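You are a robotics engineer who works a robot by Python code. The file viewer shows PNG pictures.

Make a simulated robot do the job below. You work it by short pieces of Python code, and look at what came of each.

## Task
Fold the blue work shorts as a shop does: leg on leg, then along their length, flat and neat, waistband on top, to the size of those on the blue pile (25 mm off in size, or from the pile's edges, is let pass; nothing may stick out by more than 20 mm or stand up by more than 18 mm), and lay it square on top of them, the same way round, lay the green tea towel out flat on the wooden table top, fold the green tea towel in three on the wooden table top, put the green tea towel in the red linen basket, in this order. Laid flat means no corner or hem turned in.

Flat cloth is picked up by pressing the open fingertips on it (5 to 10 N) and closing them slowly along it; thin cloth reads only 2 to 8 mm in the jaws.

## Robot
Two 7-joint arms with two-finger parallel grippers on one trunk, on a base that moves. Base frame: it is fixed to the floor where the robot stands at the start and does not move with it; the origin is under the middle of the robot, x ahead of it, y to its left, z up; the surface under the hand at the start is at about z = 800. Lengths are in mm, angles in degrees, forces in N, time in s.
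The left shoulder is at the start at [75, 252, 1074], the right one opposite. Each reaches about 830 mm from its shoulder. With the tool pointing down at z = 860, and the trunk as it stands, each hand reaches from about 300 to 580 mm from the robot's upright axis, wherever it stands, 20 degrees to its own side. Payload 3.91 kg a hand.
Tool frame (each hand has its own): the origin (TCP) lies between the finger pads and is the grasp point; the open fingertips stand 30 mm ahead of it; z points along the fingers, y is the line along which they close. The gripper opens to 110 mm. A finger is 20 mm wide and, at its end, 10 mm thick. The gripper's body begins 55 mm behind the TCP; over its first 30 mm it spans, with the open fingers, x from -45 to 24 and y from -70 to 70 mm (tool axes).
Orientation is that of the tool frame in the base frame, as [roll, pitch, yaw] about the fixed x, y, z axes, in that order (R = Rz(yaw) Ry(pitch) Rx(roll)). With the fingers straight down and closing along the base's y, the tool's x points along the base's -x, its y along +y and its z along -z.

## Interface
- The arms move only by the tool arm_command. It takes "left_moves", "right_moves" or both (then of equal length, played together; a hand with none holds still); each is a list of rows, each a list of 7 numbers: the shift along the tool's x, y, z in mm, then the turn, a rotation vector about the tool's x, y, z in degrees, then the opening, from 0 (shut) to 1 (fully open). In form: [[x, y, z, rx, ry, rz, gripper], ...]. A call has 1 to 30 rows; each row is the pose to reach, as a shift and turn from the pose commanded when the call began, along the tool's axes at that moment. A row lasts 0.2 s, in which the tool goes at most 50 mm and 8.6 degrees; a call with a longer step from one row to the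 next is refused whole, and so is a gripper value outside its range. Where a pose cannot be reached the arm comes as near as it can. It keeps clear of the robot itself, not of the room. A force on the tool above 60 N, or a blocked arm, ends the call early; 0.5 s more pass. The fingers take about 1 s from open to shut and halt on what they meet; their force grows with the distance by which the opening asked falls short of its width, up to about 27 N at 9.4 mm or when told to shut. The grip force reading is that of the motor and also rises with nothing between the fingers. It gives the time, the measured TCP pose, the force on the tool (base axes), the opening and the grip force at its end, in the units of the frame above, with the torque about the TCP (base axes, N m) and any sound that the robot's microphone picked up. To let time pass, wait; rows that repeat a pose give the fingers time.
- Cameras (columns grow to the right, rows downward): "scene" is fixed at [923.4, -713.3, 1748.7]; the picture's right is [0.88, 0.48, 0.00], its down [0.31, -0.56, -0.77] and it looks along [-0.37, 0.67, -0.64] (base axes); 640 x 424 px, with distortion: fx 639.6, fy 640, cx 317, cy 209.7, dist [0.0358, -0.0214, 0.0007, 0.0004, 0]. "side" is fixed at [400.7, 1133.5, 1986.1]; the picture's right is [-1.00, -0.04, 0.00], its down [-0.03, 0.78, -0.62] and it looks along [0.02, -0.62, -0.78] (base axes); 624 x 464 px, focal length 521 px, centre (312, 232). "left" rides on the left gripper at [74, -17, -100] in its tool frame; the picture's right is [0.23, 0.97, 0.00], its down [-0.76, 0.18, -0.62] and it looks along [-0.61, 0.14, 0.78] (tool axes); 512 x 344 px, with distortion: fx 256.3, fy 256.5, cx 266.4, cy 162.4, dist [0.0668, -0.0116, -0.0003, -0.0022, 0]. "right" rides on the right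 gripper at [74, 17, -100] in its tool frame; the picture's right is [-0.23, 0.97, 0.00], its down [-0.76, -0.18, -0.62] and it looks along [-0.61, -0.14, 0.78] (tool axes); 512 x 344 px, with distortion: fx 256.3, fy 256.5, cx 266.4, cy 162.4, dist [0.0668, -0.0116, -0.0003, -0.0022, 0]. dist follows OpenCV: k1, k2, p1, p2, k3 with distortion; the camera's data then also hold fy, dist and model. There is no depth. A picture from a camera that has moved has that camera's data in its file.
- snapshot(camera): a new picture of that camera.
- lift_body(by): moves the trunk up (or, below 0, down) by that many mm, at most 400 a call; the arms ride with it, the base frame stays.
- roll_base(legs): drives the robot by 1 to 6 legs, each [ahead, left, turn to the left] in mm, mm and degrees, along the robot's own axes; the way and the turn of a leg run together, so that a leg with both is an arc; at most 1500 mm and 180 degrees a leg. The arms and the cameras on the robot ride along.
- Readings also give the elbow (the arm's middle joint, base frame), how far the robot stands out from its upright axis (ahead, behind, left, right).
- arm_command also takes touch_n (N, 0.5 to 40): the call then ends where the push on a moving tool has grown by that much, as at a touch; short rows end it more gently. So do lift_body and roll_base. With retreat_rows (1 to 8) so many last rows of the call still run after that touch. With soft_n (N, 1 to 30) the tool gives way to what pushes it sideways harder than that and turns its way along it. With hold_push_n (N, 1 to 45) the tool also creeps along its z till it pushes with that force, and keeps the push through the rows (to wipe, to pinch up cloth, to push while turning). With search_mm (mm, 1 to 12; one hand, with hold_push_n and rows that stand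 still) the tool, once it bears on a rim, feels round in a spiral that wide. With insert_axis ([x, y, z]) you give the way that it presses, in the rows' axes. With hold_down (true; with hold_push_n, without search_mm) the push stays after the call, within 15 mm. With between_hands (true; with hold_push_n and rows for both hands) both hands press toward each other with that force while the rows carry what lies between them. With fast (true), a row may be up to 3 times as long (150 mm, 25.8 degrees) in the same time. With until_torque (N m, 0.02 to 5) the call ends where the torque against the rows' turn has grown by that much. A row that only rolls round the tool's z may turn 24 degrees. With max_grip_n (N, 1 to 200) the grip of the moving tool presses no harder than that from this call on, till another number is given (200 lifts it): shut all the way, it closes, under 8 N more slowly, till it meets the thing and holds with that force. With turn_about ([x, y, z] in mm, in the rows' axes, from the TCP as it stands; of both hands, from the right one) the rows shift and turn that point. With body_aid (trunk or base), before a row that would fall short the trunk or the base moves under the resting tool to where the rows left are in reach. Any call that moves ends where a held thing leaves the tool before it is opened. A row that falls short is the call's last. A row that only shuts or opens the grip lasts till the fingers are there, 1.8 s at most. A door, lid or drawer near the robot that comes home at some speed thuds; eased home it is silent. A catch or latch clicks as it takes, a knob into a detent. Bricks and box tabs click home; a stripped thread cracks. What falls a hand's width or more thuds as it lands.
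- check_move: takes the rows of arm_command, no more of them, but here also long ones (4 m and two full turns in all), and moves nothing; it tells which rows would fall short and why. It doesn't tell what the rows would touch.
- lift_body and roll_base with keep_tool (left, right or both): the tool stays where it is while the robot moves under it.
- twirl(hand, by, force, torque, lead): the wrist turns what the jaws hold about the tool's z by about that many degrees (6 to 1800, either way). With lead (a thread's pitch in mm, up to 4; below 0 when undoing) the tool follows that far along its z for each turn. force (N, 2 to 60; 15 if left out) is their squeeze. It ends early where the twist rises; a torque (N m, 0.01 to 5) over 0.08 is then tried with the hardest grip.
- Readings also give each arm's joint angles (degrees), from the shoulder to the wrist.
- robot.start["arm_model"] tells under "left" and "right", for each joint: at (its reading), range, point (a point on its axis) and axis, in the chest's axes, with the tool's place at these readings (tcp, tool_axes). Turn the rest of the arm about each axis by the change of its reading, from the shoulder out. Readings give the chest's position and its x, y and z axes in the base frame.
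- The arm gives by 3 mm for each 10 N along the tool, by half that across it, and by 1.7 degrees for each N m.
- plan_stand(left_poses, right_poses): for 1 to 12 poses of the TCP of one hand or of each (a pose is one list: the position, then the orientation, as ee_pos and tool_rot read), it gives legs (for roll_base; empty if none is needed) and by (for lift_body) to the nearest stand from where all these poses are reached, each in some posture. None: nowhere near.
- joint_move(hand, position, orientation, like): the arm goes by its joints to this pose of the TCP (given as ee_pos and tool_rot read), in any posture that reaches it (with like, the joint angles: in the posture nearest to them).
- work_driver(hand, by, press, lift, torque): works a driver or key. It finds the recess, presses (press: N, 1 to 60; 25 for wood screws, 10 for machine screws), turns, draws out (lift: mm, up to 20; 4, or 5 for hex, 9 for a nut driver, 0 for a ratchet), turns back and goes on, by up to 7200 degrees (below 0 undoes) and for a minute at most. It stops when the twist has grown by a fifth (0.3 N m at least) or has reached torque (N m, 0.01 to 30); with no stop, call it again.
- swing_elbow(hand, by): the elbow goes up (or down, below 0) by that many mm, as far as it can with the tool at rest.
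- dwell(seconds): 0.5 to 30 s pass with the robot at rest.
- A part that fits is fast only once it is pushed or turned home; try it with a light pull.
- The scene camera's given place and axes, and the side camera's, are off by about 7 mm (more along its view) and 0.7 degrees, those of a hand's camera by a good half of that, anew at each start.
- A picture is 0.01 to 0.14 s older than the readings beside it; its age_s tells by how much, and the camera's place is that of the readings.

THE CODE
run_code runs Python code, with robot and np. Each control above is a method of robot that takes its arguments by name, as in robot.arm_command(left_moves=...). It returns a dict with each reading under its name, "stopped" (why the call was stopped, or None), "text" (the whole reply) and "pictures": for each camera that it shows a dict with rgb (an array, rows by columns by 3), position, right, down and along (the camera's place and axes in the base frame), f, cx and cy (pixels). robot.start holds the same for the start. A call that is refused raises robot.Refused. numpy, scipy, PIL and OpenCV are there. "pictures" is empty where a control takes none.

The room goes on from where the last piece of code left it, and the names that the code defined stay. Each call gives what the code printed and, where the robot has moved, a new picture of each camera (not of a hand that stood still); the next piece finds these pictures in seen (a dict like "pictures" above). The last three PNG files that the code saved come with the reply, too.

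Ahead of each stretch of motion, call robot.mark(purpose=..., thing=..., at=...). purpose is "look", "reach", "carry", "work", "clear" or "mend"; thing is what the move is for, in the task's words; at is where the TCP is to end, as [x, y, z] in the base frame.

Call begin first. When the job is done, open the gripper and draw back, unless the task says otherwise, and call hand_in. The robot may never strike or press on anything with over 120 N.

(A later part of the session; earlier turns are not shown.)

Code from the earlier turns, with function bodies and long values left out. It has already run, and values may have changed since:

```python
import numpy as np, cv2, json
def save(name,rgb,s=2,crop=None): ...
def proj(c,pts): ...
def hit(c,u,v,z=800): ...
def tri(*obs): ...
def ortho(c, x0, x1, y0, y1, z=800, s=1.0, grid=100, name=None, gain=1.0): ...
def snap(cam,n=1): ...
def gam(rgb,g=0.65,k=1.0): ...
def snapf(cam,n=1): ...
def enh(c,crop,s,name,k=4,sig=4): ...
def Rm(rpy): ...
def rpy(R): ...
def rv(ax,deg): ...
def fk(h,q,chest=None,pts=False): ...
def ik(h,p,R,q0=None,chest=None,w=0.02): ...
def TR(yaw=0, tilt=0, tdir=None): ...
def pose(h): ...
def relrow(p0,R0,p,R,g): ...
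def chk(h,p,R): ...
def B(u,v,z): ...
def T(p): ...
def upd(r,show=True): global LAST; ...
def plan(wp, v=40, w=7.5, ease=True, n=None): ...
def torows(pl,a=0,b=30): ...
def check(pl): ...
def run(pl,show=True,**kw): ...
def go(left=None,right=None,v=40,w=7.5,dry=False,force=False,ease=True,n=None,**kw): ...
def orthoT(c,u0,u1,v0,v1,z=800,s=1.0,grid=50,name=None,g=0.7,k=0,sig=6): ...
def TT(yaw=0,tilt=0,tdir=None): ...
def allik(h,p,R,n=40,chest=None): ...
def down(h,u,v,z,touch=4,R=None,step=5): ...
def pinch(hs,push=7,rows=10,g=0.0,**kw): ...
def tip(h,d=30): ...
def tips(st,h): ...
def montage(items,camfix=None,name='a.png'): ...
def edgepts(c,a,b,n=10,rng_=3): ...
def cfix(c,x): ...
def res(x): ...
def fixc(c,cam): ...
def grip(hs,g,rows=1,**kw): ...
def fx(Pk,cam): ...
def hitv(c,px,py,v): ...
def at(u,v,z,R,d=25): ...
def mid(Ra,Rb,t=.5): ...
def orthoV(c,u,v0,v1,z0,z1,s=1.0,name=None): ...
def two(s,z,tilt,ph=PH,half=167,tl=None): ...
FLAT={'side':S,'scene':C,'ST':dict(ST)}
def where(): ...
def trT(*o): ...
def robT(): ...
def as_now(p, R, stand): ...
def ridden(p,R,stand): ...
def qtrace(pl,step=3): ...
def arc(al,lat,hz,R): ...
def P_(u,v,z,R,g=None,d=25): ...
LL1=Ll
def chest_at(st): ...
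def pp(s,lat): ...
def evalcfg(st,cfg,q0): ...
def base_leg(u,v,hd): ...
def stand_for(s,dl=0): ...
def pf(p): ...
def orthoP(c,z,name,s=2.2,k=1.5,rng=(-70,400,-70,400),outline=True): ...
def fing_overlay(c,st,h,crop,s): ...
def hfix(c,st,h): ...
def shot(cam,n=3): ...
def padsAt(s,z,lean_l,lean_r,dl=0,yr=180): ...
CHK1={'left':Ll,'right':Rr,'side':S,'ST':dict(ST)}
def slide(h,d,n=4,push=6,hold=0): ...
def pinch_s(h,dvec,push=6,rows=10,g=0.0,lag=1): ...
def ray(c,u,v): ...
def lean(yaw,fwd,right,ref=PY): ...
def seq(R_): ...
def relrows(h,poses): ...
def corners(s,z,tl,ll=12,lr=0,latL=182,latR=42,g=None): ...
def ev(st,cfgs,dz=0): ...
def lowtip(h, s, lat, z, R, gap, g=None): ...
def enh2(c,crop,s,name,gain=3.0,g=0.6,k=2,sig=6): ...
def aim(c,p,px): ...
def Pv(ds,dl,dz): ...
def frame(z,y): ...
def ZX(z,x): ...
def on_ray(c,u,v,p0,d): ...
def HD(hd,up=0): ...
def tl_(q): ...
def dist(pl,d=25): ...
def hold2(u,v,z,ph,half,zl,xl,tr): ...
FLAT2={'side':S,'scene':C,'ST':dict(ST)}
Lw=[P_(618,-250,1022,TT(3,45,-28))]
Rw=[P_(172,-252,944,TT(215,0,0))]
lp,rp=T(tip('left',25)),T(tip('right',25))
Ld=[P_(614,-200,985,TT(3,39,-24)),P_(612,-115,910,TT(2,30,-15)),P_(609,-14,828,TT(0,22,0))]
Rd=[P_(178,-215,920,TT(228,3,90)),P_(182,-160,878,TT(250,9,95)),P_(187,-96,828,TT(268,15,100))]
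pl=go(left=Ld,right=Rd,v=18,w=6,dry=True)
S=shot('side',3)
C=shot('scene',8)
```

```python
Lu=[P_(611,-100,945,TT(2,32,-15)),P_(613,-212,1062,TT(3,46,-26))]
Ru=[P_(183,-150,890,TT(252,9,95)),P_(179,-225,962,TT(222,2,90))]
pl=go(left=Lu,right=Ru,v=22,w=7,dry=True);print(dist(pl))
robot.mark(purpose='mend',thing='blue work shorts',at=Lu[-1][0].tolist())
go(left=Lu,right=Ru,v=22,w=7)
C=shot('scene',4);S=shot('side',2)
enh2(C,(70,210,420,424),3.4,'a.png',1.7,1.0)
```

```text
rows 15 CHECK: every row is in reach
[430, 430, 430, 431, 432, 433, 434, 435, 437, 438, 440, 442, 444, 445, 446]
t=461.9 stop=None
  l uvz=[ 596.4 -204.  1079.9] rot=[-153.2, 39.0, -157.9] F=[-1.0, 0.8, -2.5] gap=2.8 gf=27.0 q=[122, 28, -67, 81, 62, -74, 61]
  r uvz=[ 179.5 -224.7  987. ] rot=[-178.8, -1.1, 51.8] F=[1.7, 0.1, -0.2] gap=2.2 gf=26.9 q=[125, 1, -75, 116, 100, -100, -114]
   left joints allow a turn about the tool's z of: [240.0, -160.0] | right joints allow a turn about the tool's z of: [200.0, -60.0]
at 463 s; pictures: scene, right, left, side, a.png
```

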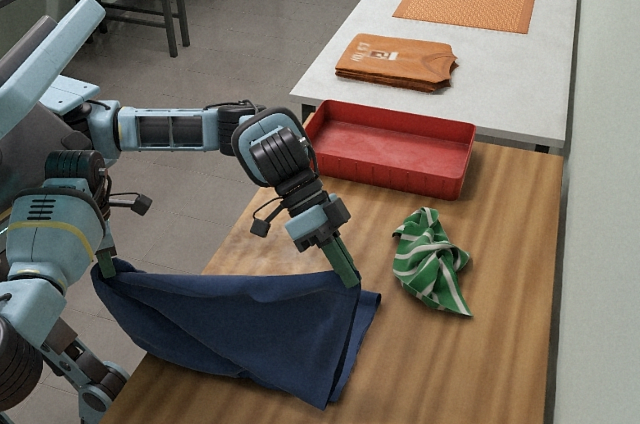

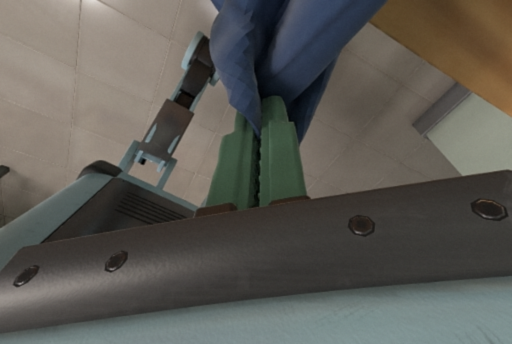

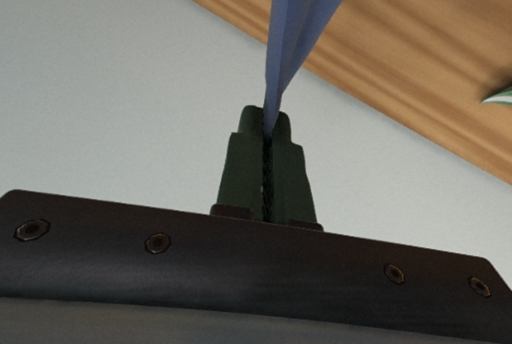

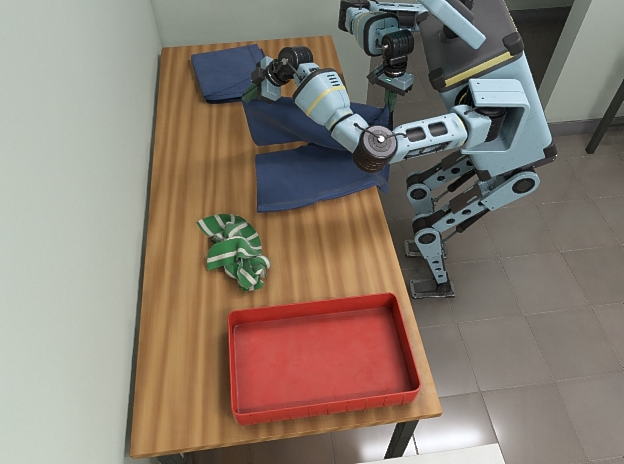

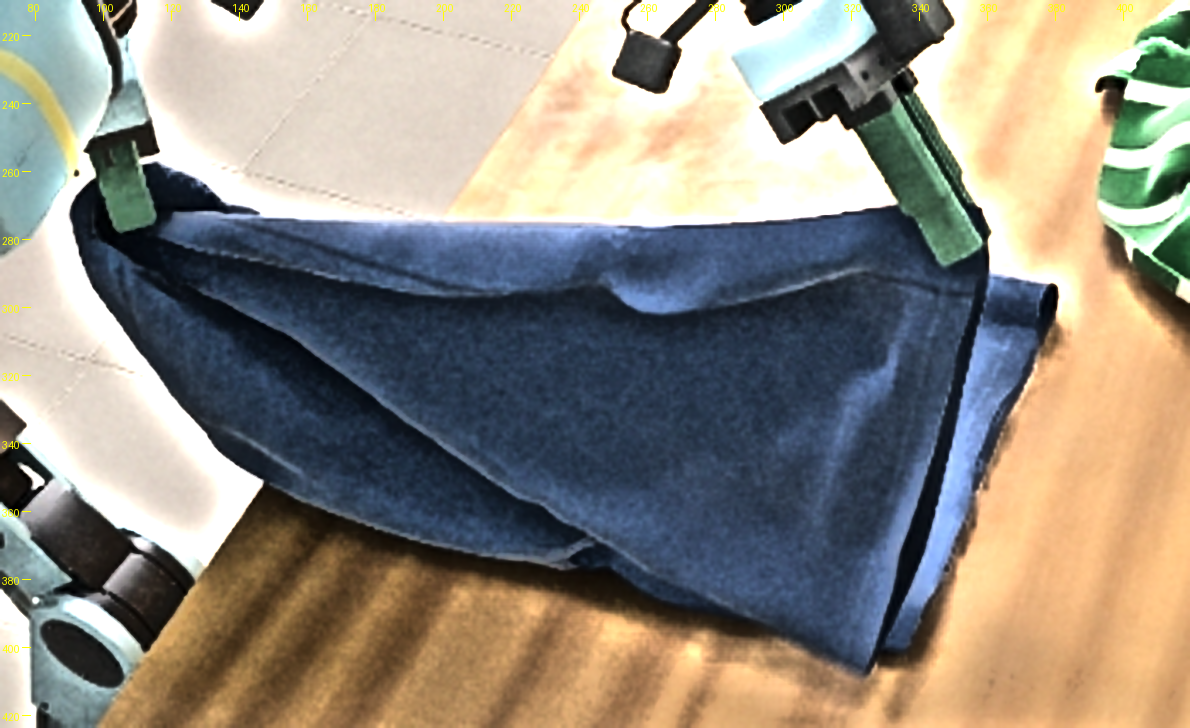

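```python
Lu=[P_(629,-200,1040,TT(2,42,-12))]
Ru=[P_(198,-215,955,TT(226,2,90))]
pl=go(left=Lu,right=Ru,v=8,w=5,dry=True);print(dist(pl))
go(left=Lu,right=Ru,v=8,w=5)
C=shot('scene',4);S=shot('side',3)
enh2(C,(70,210,420,424),3.4,'a.png',1.7,1.0)
enh2(S,(230,80,400,220),6,'b.png',1.5,1.0)
```

```text
rows 5 CHECK: every row is in reach
[444, 443, 441, 440, 440]
t=464.0 stop=None
  l uvz=[ 613.3 -196.5 1058.5] rot=[-167.3, 40.5, -163.5] F=[-0.3, 0.8, -2.0] gap=2.8 gf=27.5 q=[124, 24, -72, 75, 57, -79, 58]
  r uvz=[ 197.6 -216.1  980.1] rot=[-178.4, -1.3, 55.7] F=[0.1, -0.1, 0.1] gap=2.2 gf=27.3 q=[124, 0, -76, 112, 98, -100, -121]
   left joints allow a turn about the tool's z of: [240.0, -160.0] | right joints allow a turn about the tool's z of: [300.0, -50.0]
at 464 s; pictures: scene, right, left, side, a.png, b.png
```

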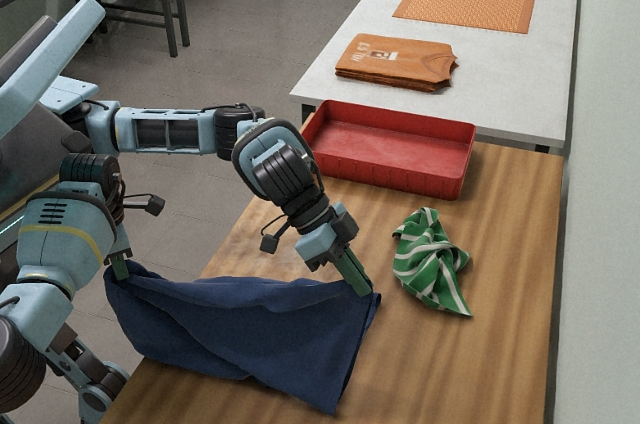

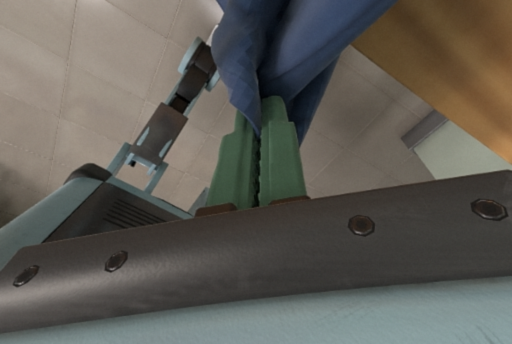

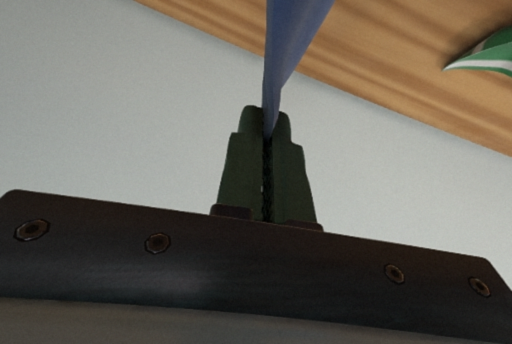

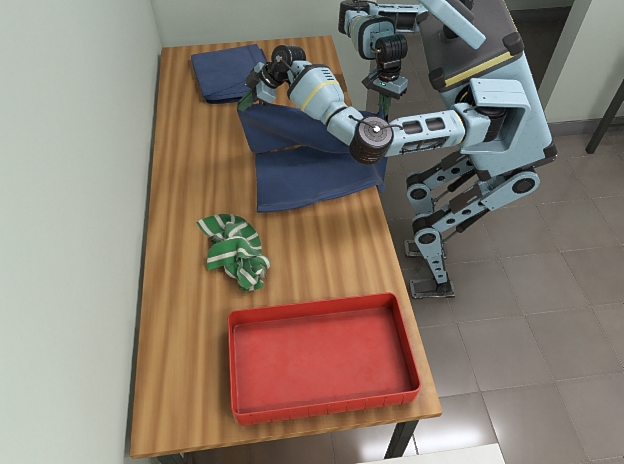

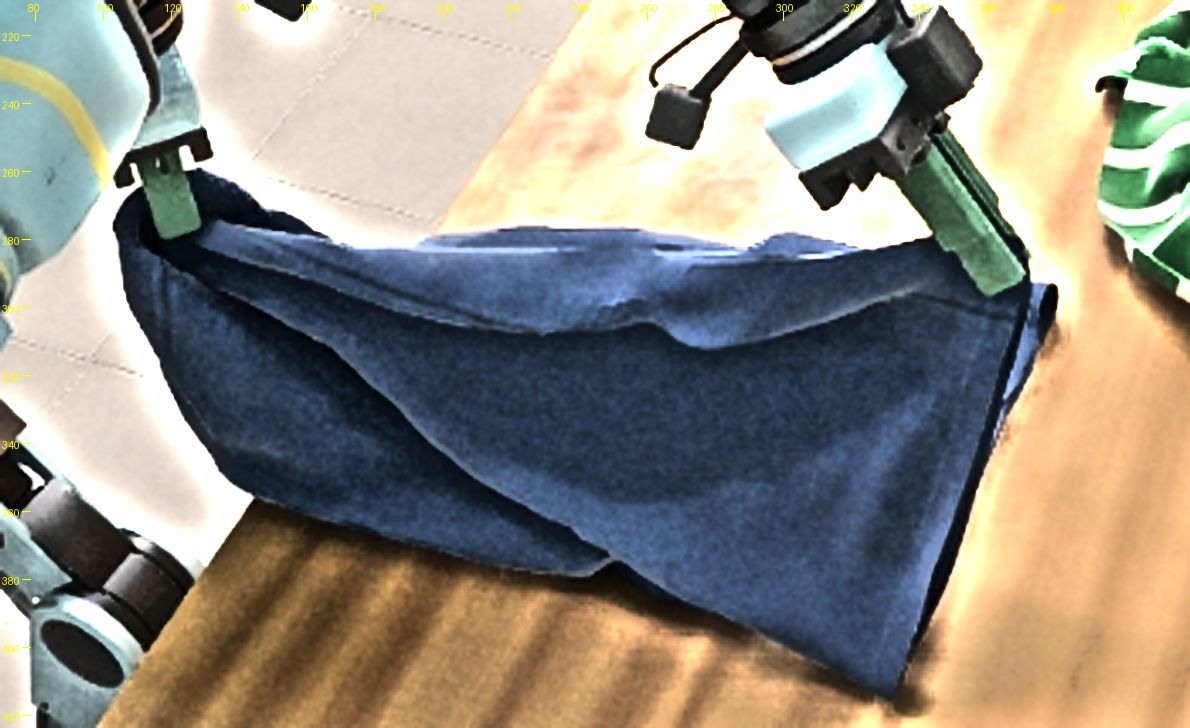

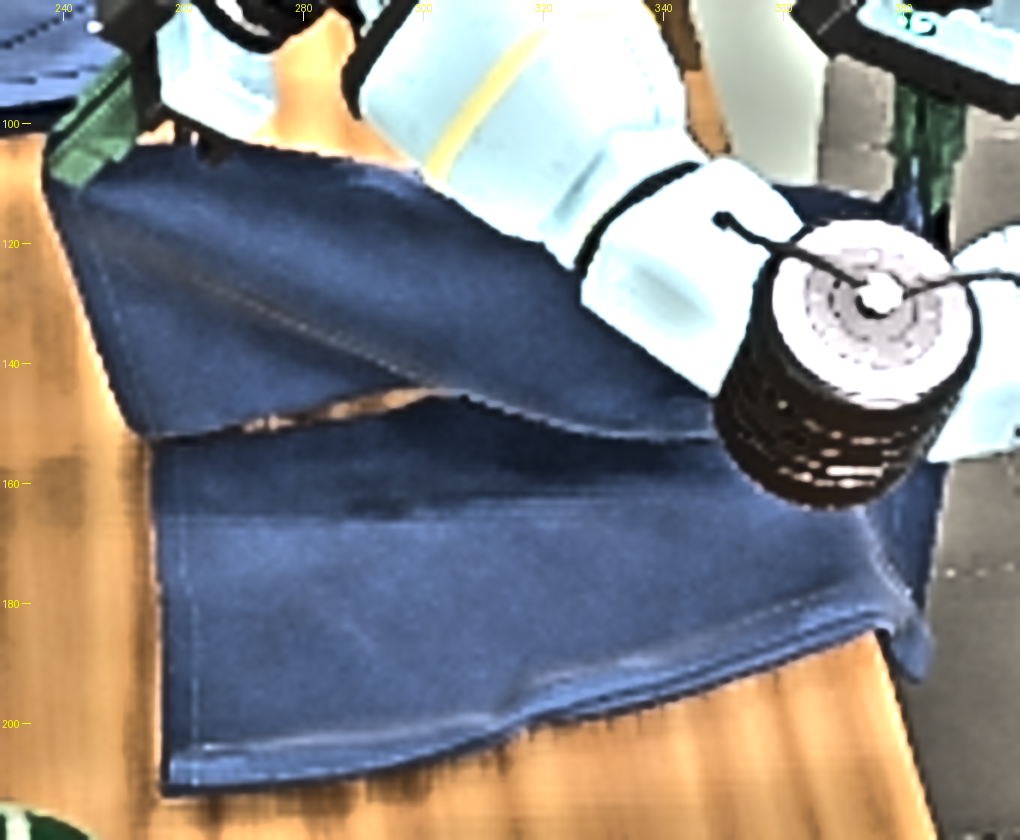

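```python
Ld=[P_(626,-128,995,TT(2,36,-10)),P_(622,-58,920,TT(1,28,-5)),P_(618,-9,828,TT(0,22,0))]
Rd=[P_(196,-160,942,TT(240,6,92)),P_(195,-110,890,TT(256,11,96)),P_(194,-86,828,TT(268,15,100))]
pl=go(left=Ld,right=Rd,v=16,w=6,dry=True);print(dist(pl))
robot.mark(purpose='work',thing='blue work shorts',at=Ld[-1][0].tolist())
go(left=Ld,right=Rd,v=16,w=6)
S=shot('side',3);C=shot('scene',6);Ll=shot('left',3)
enh2(C,(120,260,400,415),4.5,'a.png',1.7,1.0)
orthoT(C,100,700,-450,100,z=812,s=1.6,grid=50,name='b.png',k=1)
```

```text
rows 20 CHECK: every row is in reach
[440, 439, 438, 437, 436, 435, 434, 433, 433, 432, 432, 431, 431, 431, 431, 431, 431, 431, 431, 431]
t=468.4 stop=None
  l uvz=[607.9  -7.3 852.3] rot=[179.7, 22.3, -170.0] F=[0.6, 0.2, -0.5] gap=2.8 gf=27.3 q=[108, 41, -75, 72, 64, -75, 40]
  r uvz=[195.4 -92.2 852.7] rot=[-176.9, -14.7, 97.1] F=[0.1, -0.3, 0.6] gap=2.2 gf=27.1 q=[110, -12, -89, 98, 79, -80, -166]
   left joints allow a turn about the tool's z of: [210.0, -140.0] | right joints allow a turn about the tool's z of: [280.0, 0.0]
at 468 s; pictures: scene, right, left, side, a.png, b.png
```

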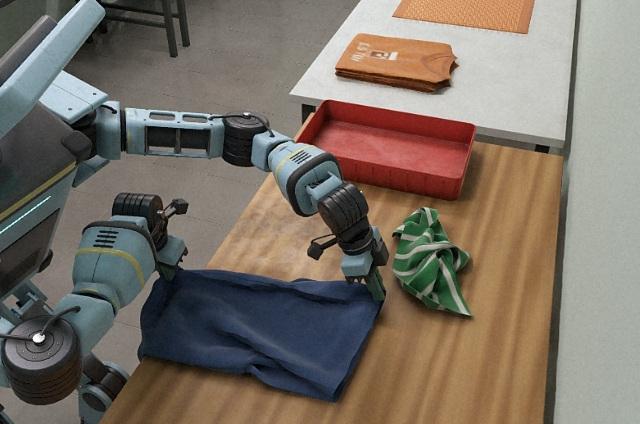

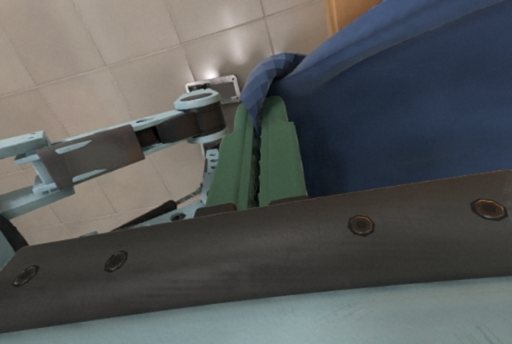

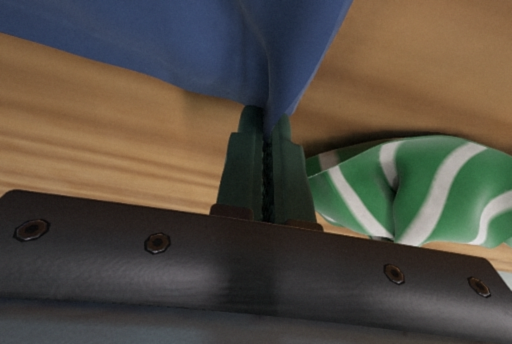

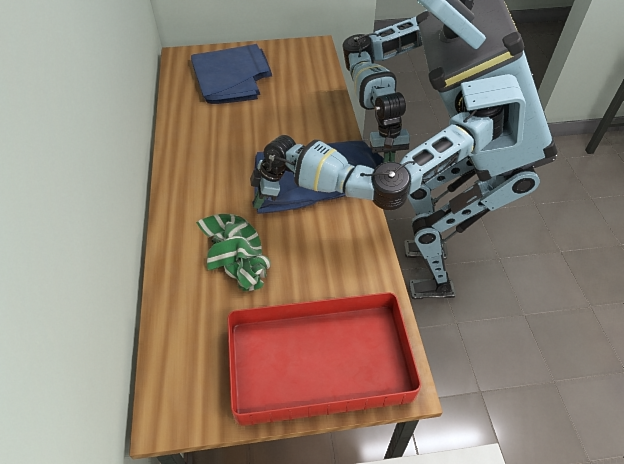

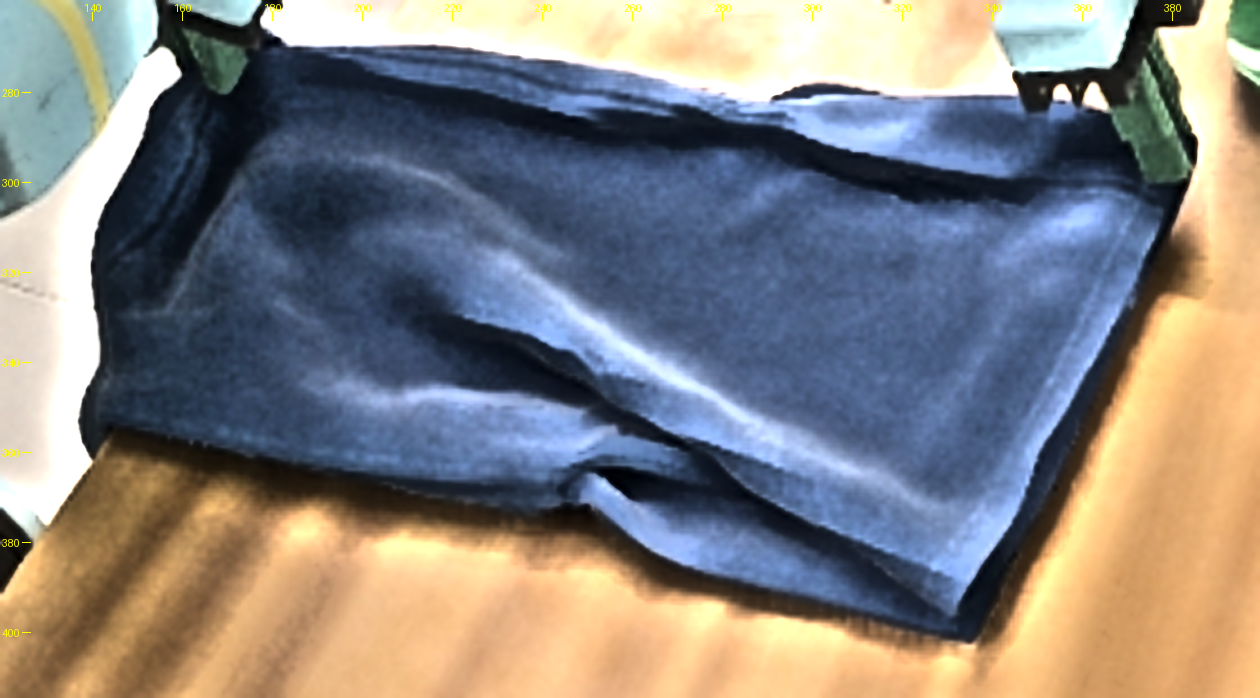

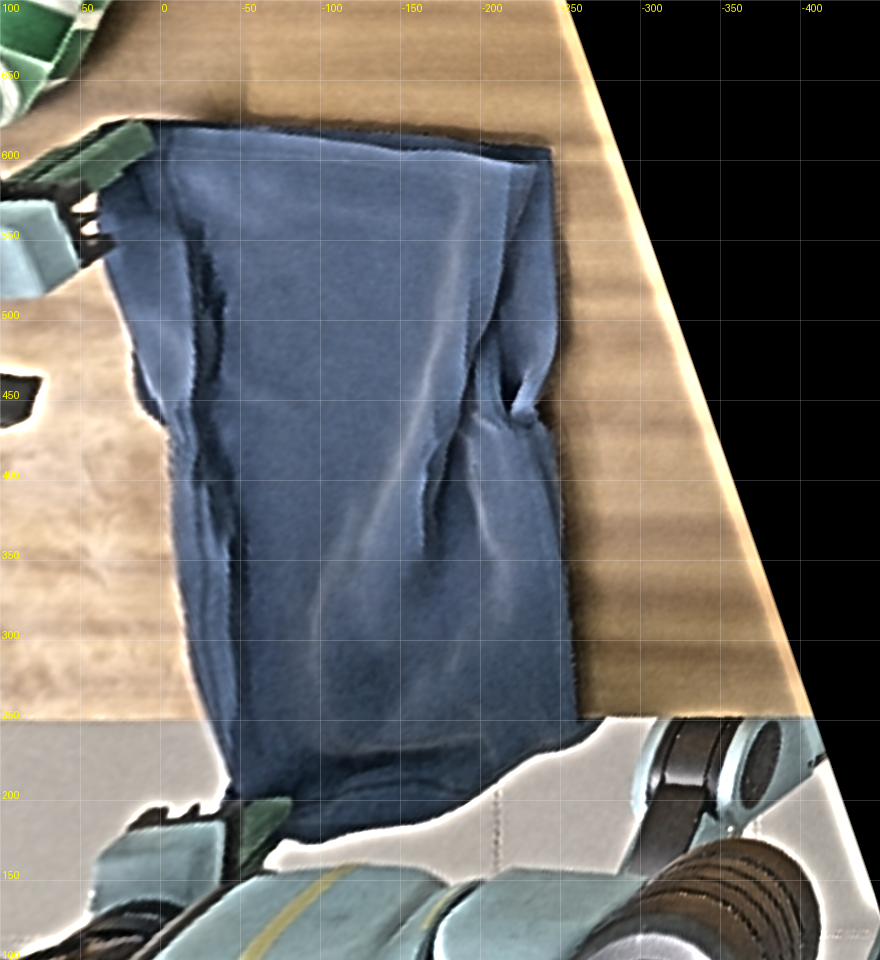

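```python
robot.mark(purpose='clear',thing='blue work shorts',at=B(600,0,900).tolist())
go(left=[P_(617,-7,818,TT(0,20,0))],n=2)
grip('left',0.40)
robot.mark(purpose='reach',thing='blue work shorts',at=B(400,-30,900).tolist())
go(left=[P_(612,0,880,TT(0,17,0),0.45),P_(500,-40,950,TT(0,8,0),0.55)],v=30)
S=shot('side',3);C=shot('scene',6);Ll=shot('left',5)
enh2(C,(120,260,400,415),4.5,'a.png',1.7,1.0)
enh2(Ll,(0,0,512,230),2.4,'b.png',1.6,1.2)
```

```text
t=469.2 stop=None
  l uvz=[608.2  -7.  842.2] rot=[180.0, 20.0, -170.4] F=[0.6, 0.5, 0.2] gap=2.8 gf=27.1 q=[107, 40, -75, 69, 66, -75, 37]
  r uvz=[195.4 -92.4 852.8] rot=[-176.8, -14.7, 97.0] F=[0.1, -0.2, 0.7] gap=2.2 gf=27.0 q=[110, -12, -89, 98, 79, -80, -166]
   left joints allow a turn about the tool's z of: [210.0, -140.0]
t=470.0 stop=None
  l uvz=[608.1  -6.6 841.6] rot=[-179.9, 19.7, -170.4] F=[0.4, 0.4, -0.5] gap=43.7 gf=0.1 q=[107, 40, -75, 69, 66, -75, 37]
  r uvz=[195.5 -92.5 852.8] rot=[-176.9, -14.7, 97.0] F=[0.1, -0.1, 0.8] gap=2.2 gf=27.0 q=[110, -12, -89, 98, 79, -80, -166]
   left joints allow a turn about the tool's z of: [210.0, -140.0]
t=472.3 stop=None
  l uvz=[496.4 -41.1 975. ] rot=[179.8, 8.1, -170.3] F=[0.6, 0.6, 0.1] gap=58.9 gf=0.1 q=[118, 45, -72, 90, 82, -102, 51]
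  r uvz=[195.5 -92.5 852.7] rot=[-176.8, -14.7, 97.0] F=[-0.2, 0.1, 0.5] gap=2.2 gf=26.9 q=[110, -12, -89, 98, 79, -80, -166]
   left joints allow a turn about the tool's z of: [220.0, -120.0]
at 472 s; pictures: scene, left, side, a.png, b.png
```

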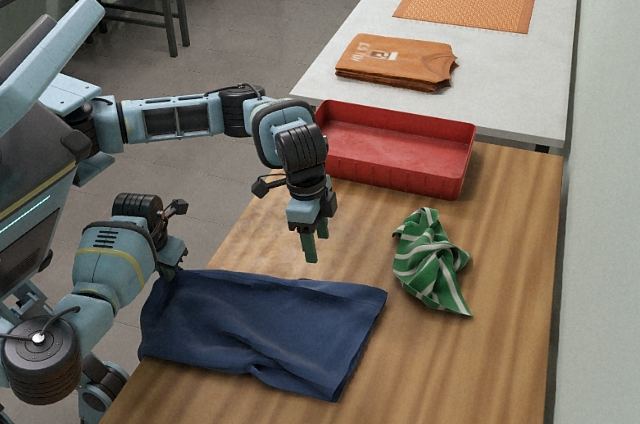

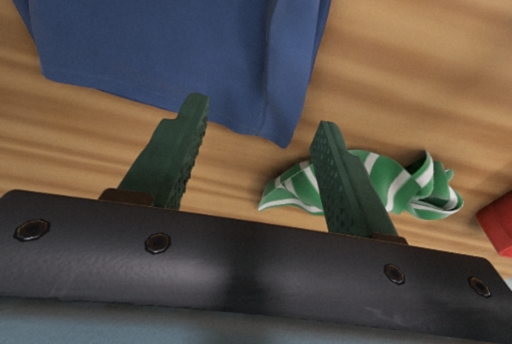

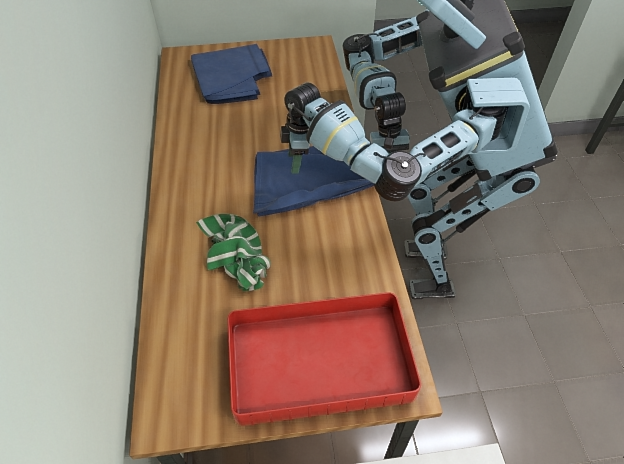

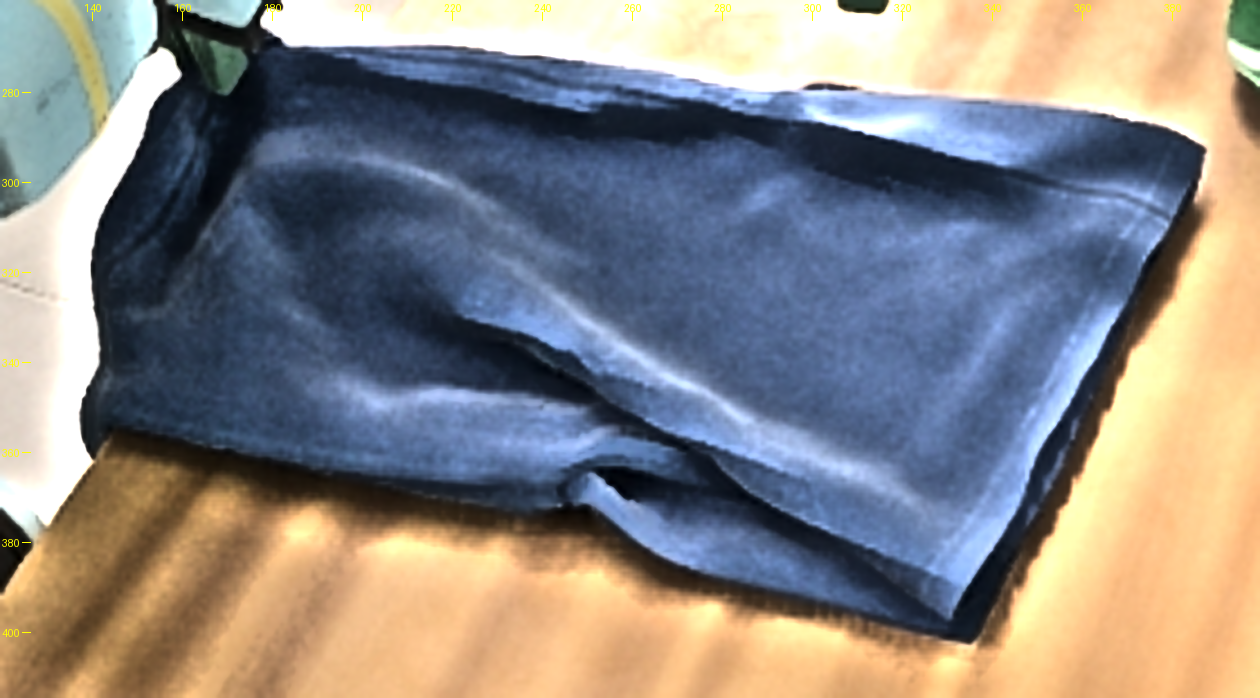

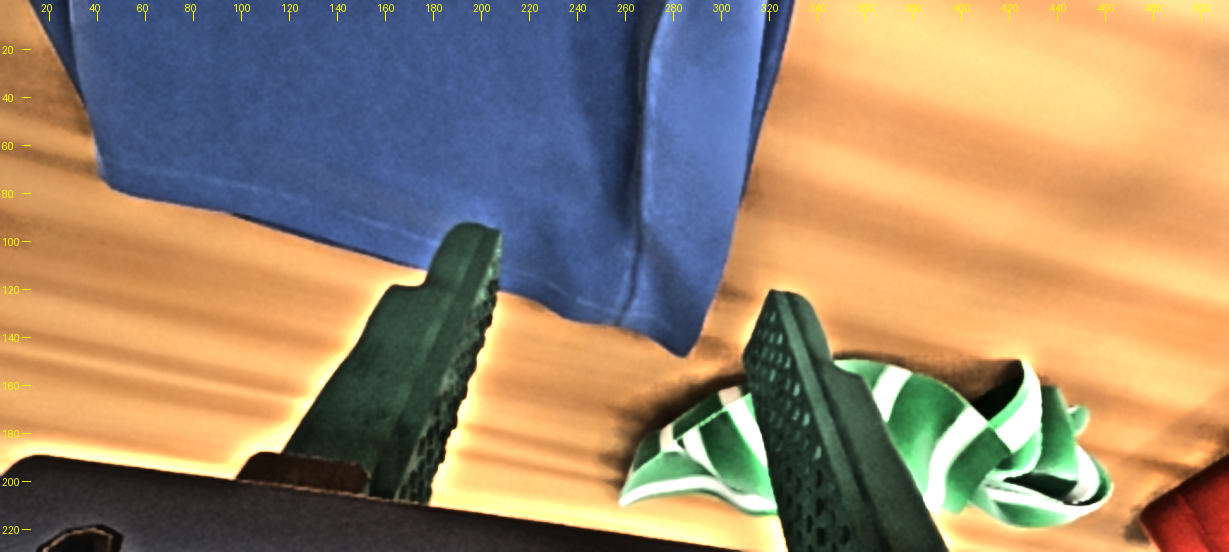

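```python
enh2(FLAT['scene'],(120,240,400,424),4,'a.png',1.7,1.0)
enh2(FLAT2['scene'],(120,240,400,424),4,'b.png',1.7,1.0)
enh2(LL1,(0,0,512,230),2.4,'c.png',1.6,1.2)
```

```text
at 472 s; pictures: a.png, b.png, c.png
```

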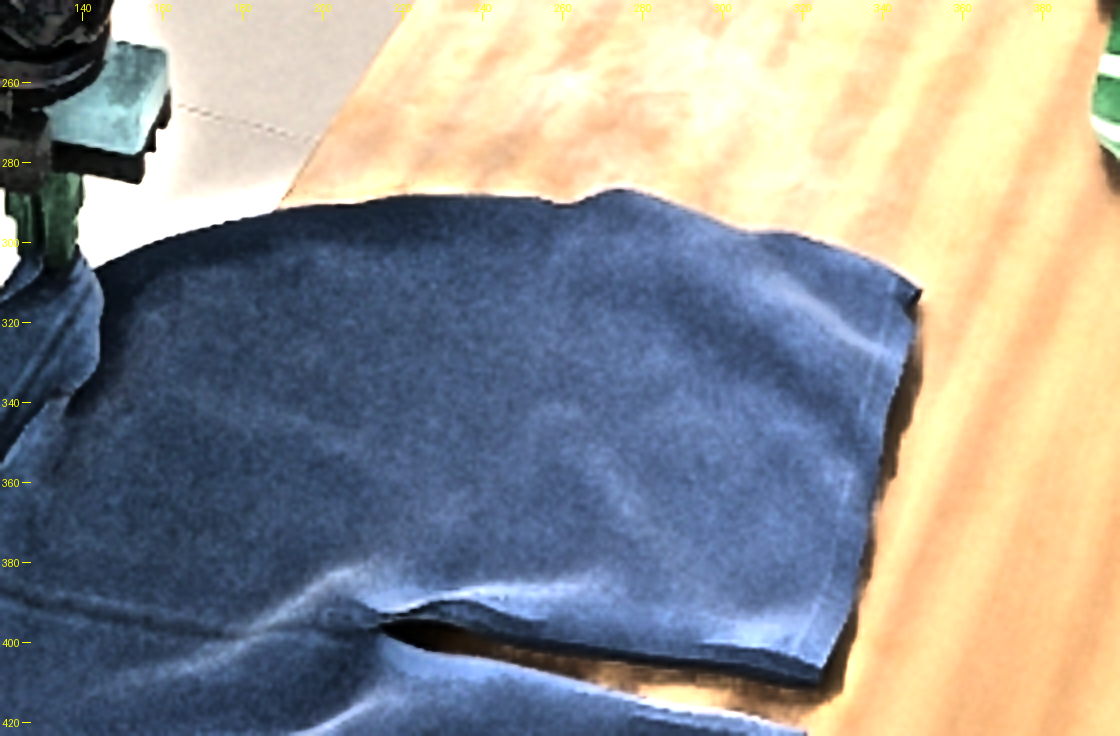

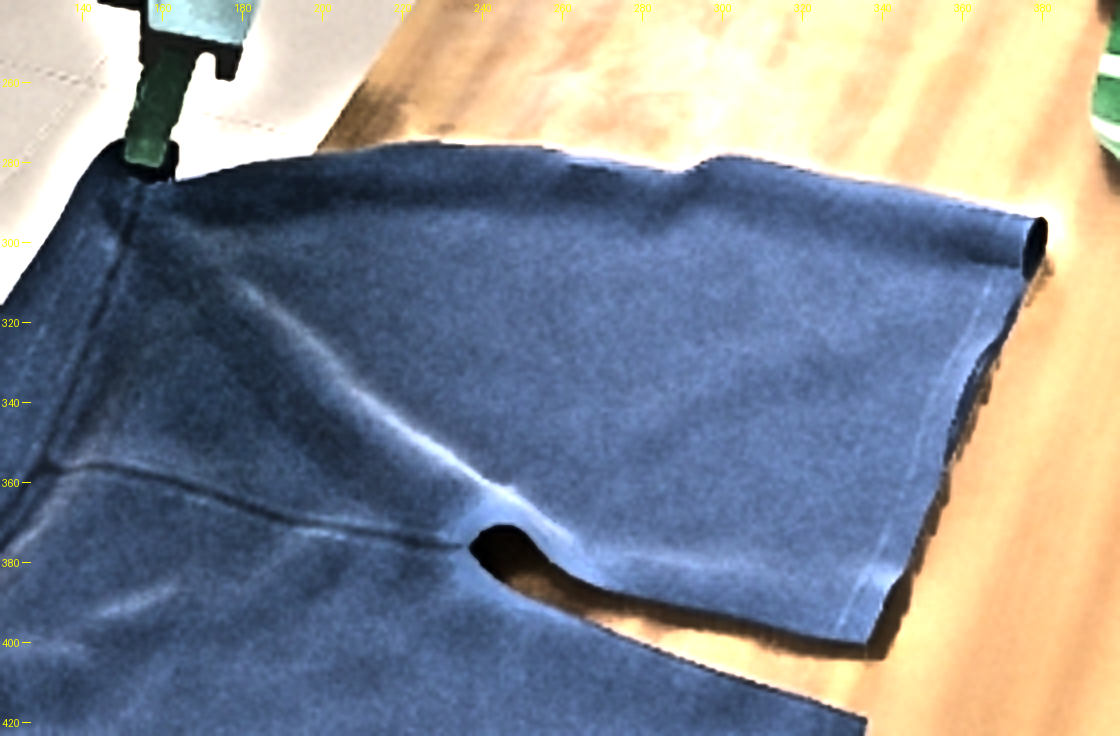

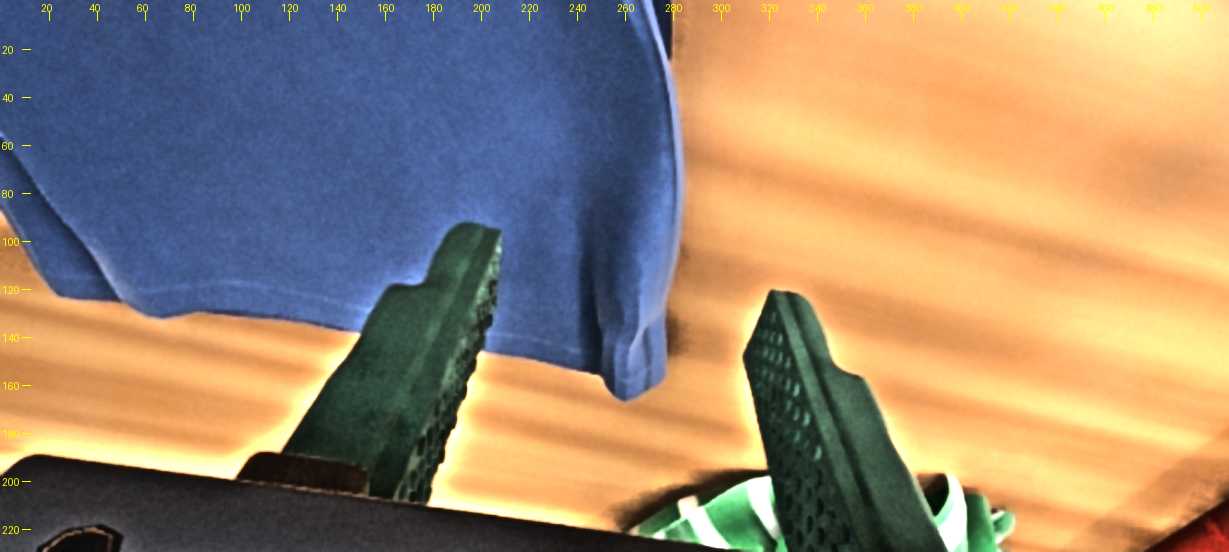

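```python
orthoT(LL1,440,660,-320,60,z=815,s=2.6,grid=20,name='a.png',k=1.5)
orthoT(Ll,470,690,-300,80,z=815,s=2.6,grid=20,name='b.png',k=1.5)
orthoT(C,140,660,-320,80,z=815,s=2,grid=50,name='c.png',k=1)
```

```text
at 472 s; pictures: a.png, b.png, c.png
```

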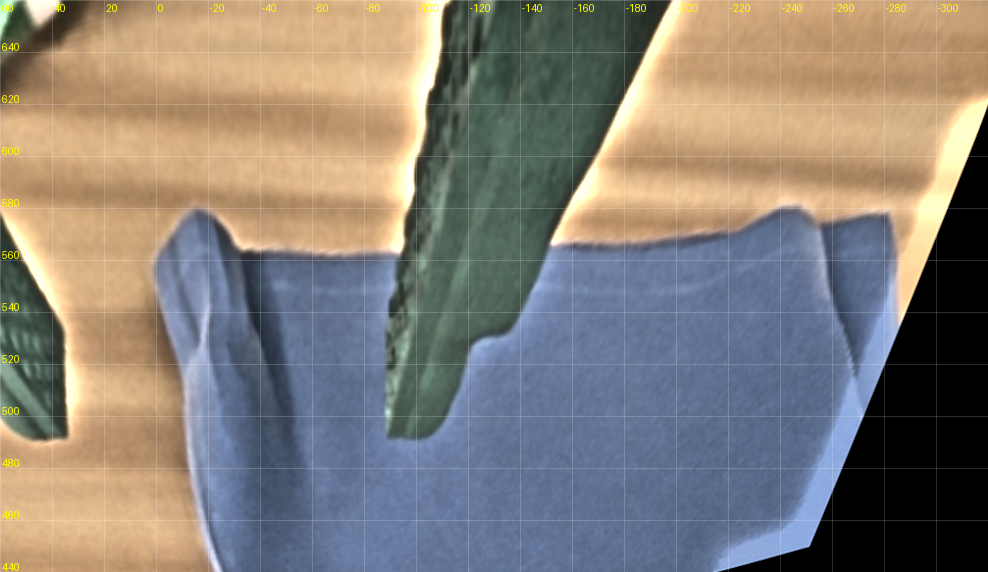

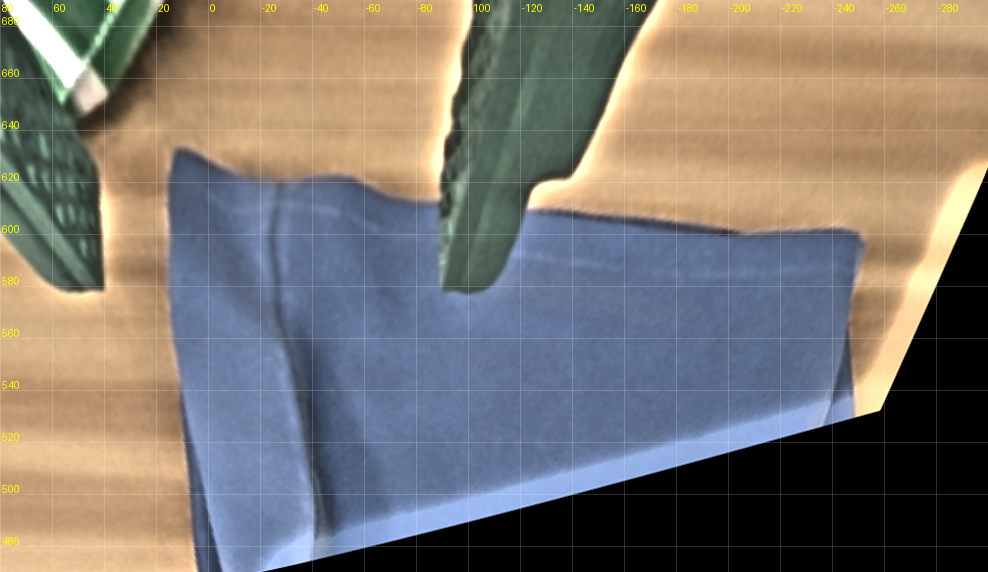

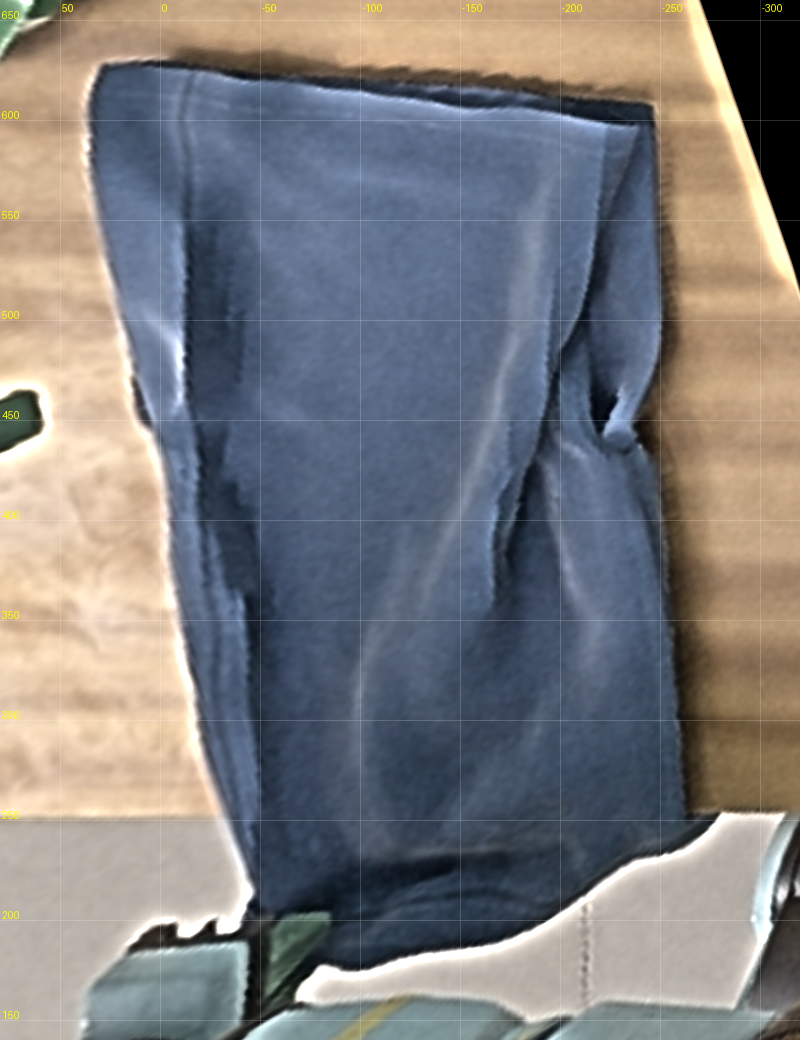

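```python
orthoP(CHK1['left'],845,'a.png',s=2)
orthoP(CHK1['right'],845,'b.png',s=2)
S=shot('side',8);orthoP(S,829,'c.png',s=2)
```

```text
at 472 s; pictures: a.png, b.png, c.png
```

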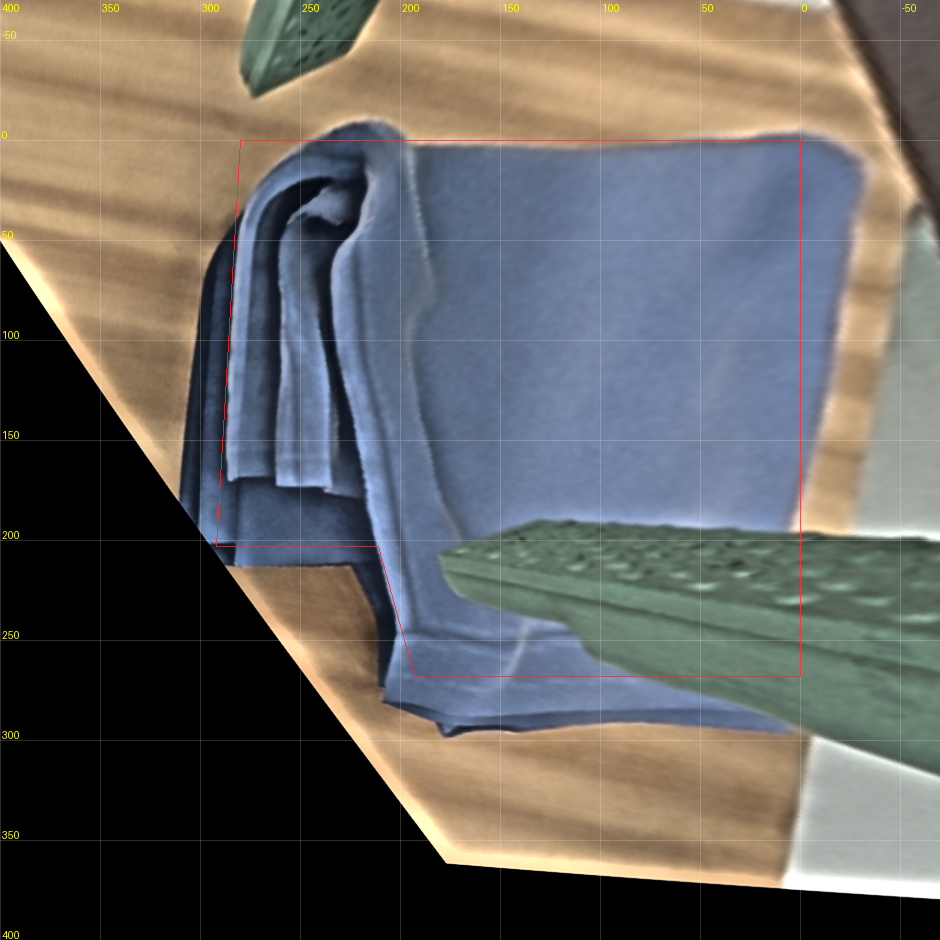

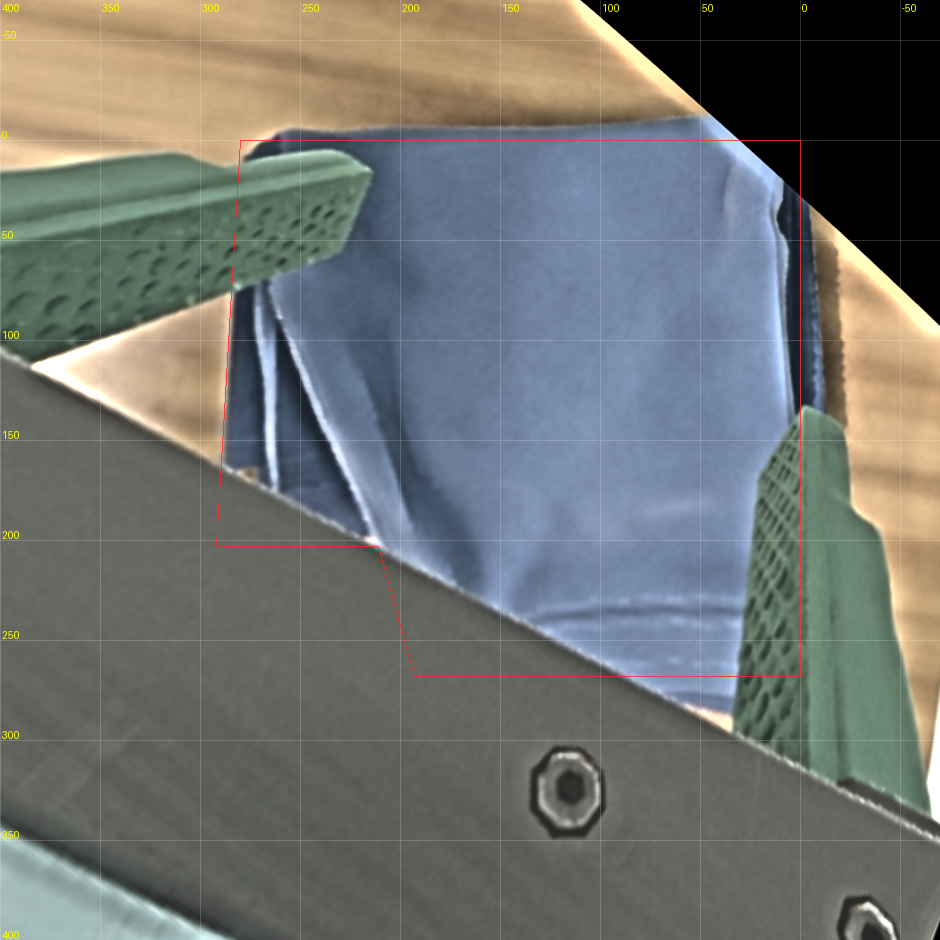

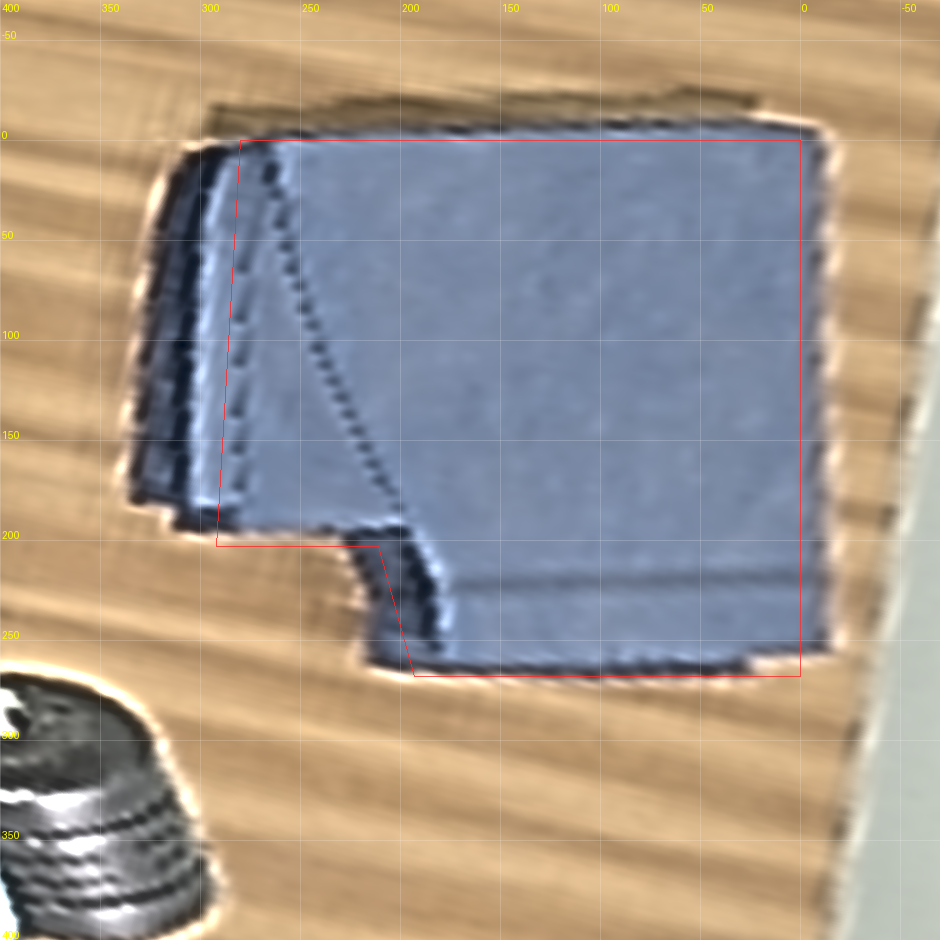

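```python
Rl=TT(3,6,93)
robot.mark(purpose='reach',thing='blue work shorts',at=B(395,-30,835).tolist())
go(left=[P_(395,-26,868,Rl,0.6,30)],v=30)
S=shot('side',4);C=shot('scene',4);Ll=shot('left',5)
enh2(Ll,(100,0,420,230),3.3,'a.png',1.6,1.2)
orthoT(Ll,330,510,-130,50,z=808,s=4.5,grid=20,name='b.png',k=2)
orthoT(S,200,660,-320,80,z=806,s=2.2,grid=50,name='c.png',k=1.5)
```

```text
t=473.9 stop=None
  l uvz=[395.1 -28.5 897.1] rot=[173.9, -0.1, -167.2] F=[0.3, -0.3, 0.2] gap=64.8 gf=0.1 q=[111, 53, -76, 111, 84, -104, 67]
  r uvz=[195.5 -92.5 852.8] rot=[-176.9, -14.7, 97.0] F=[-0.1, 0.1, 0.3] gap=2.2 gf=27.1 q=[110, -12, -89, 98, 79, -80, -166]
   left joints allow a turn about the tool's z of: [240.0, -100.0]
at 474 s; pictures: scene, left, side, a.png, b.png, c.png
```

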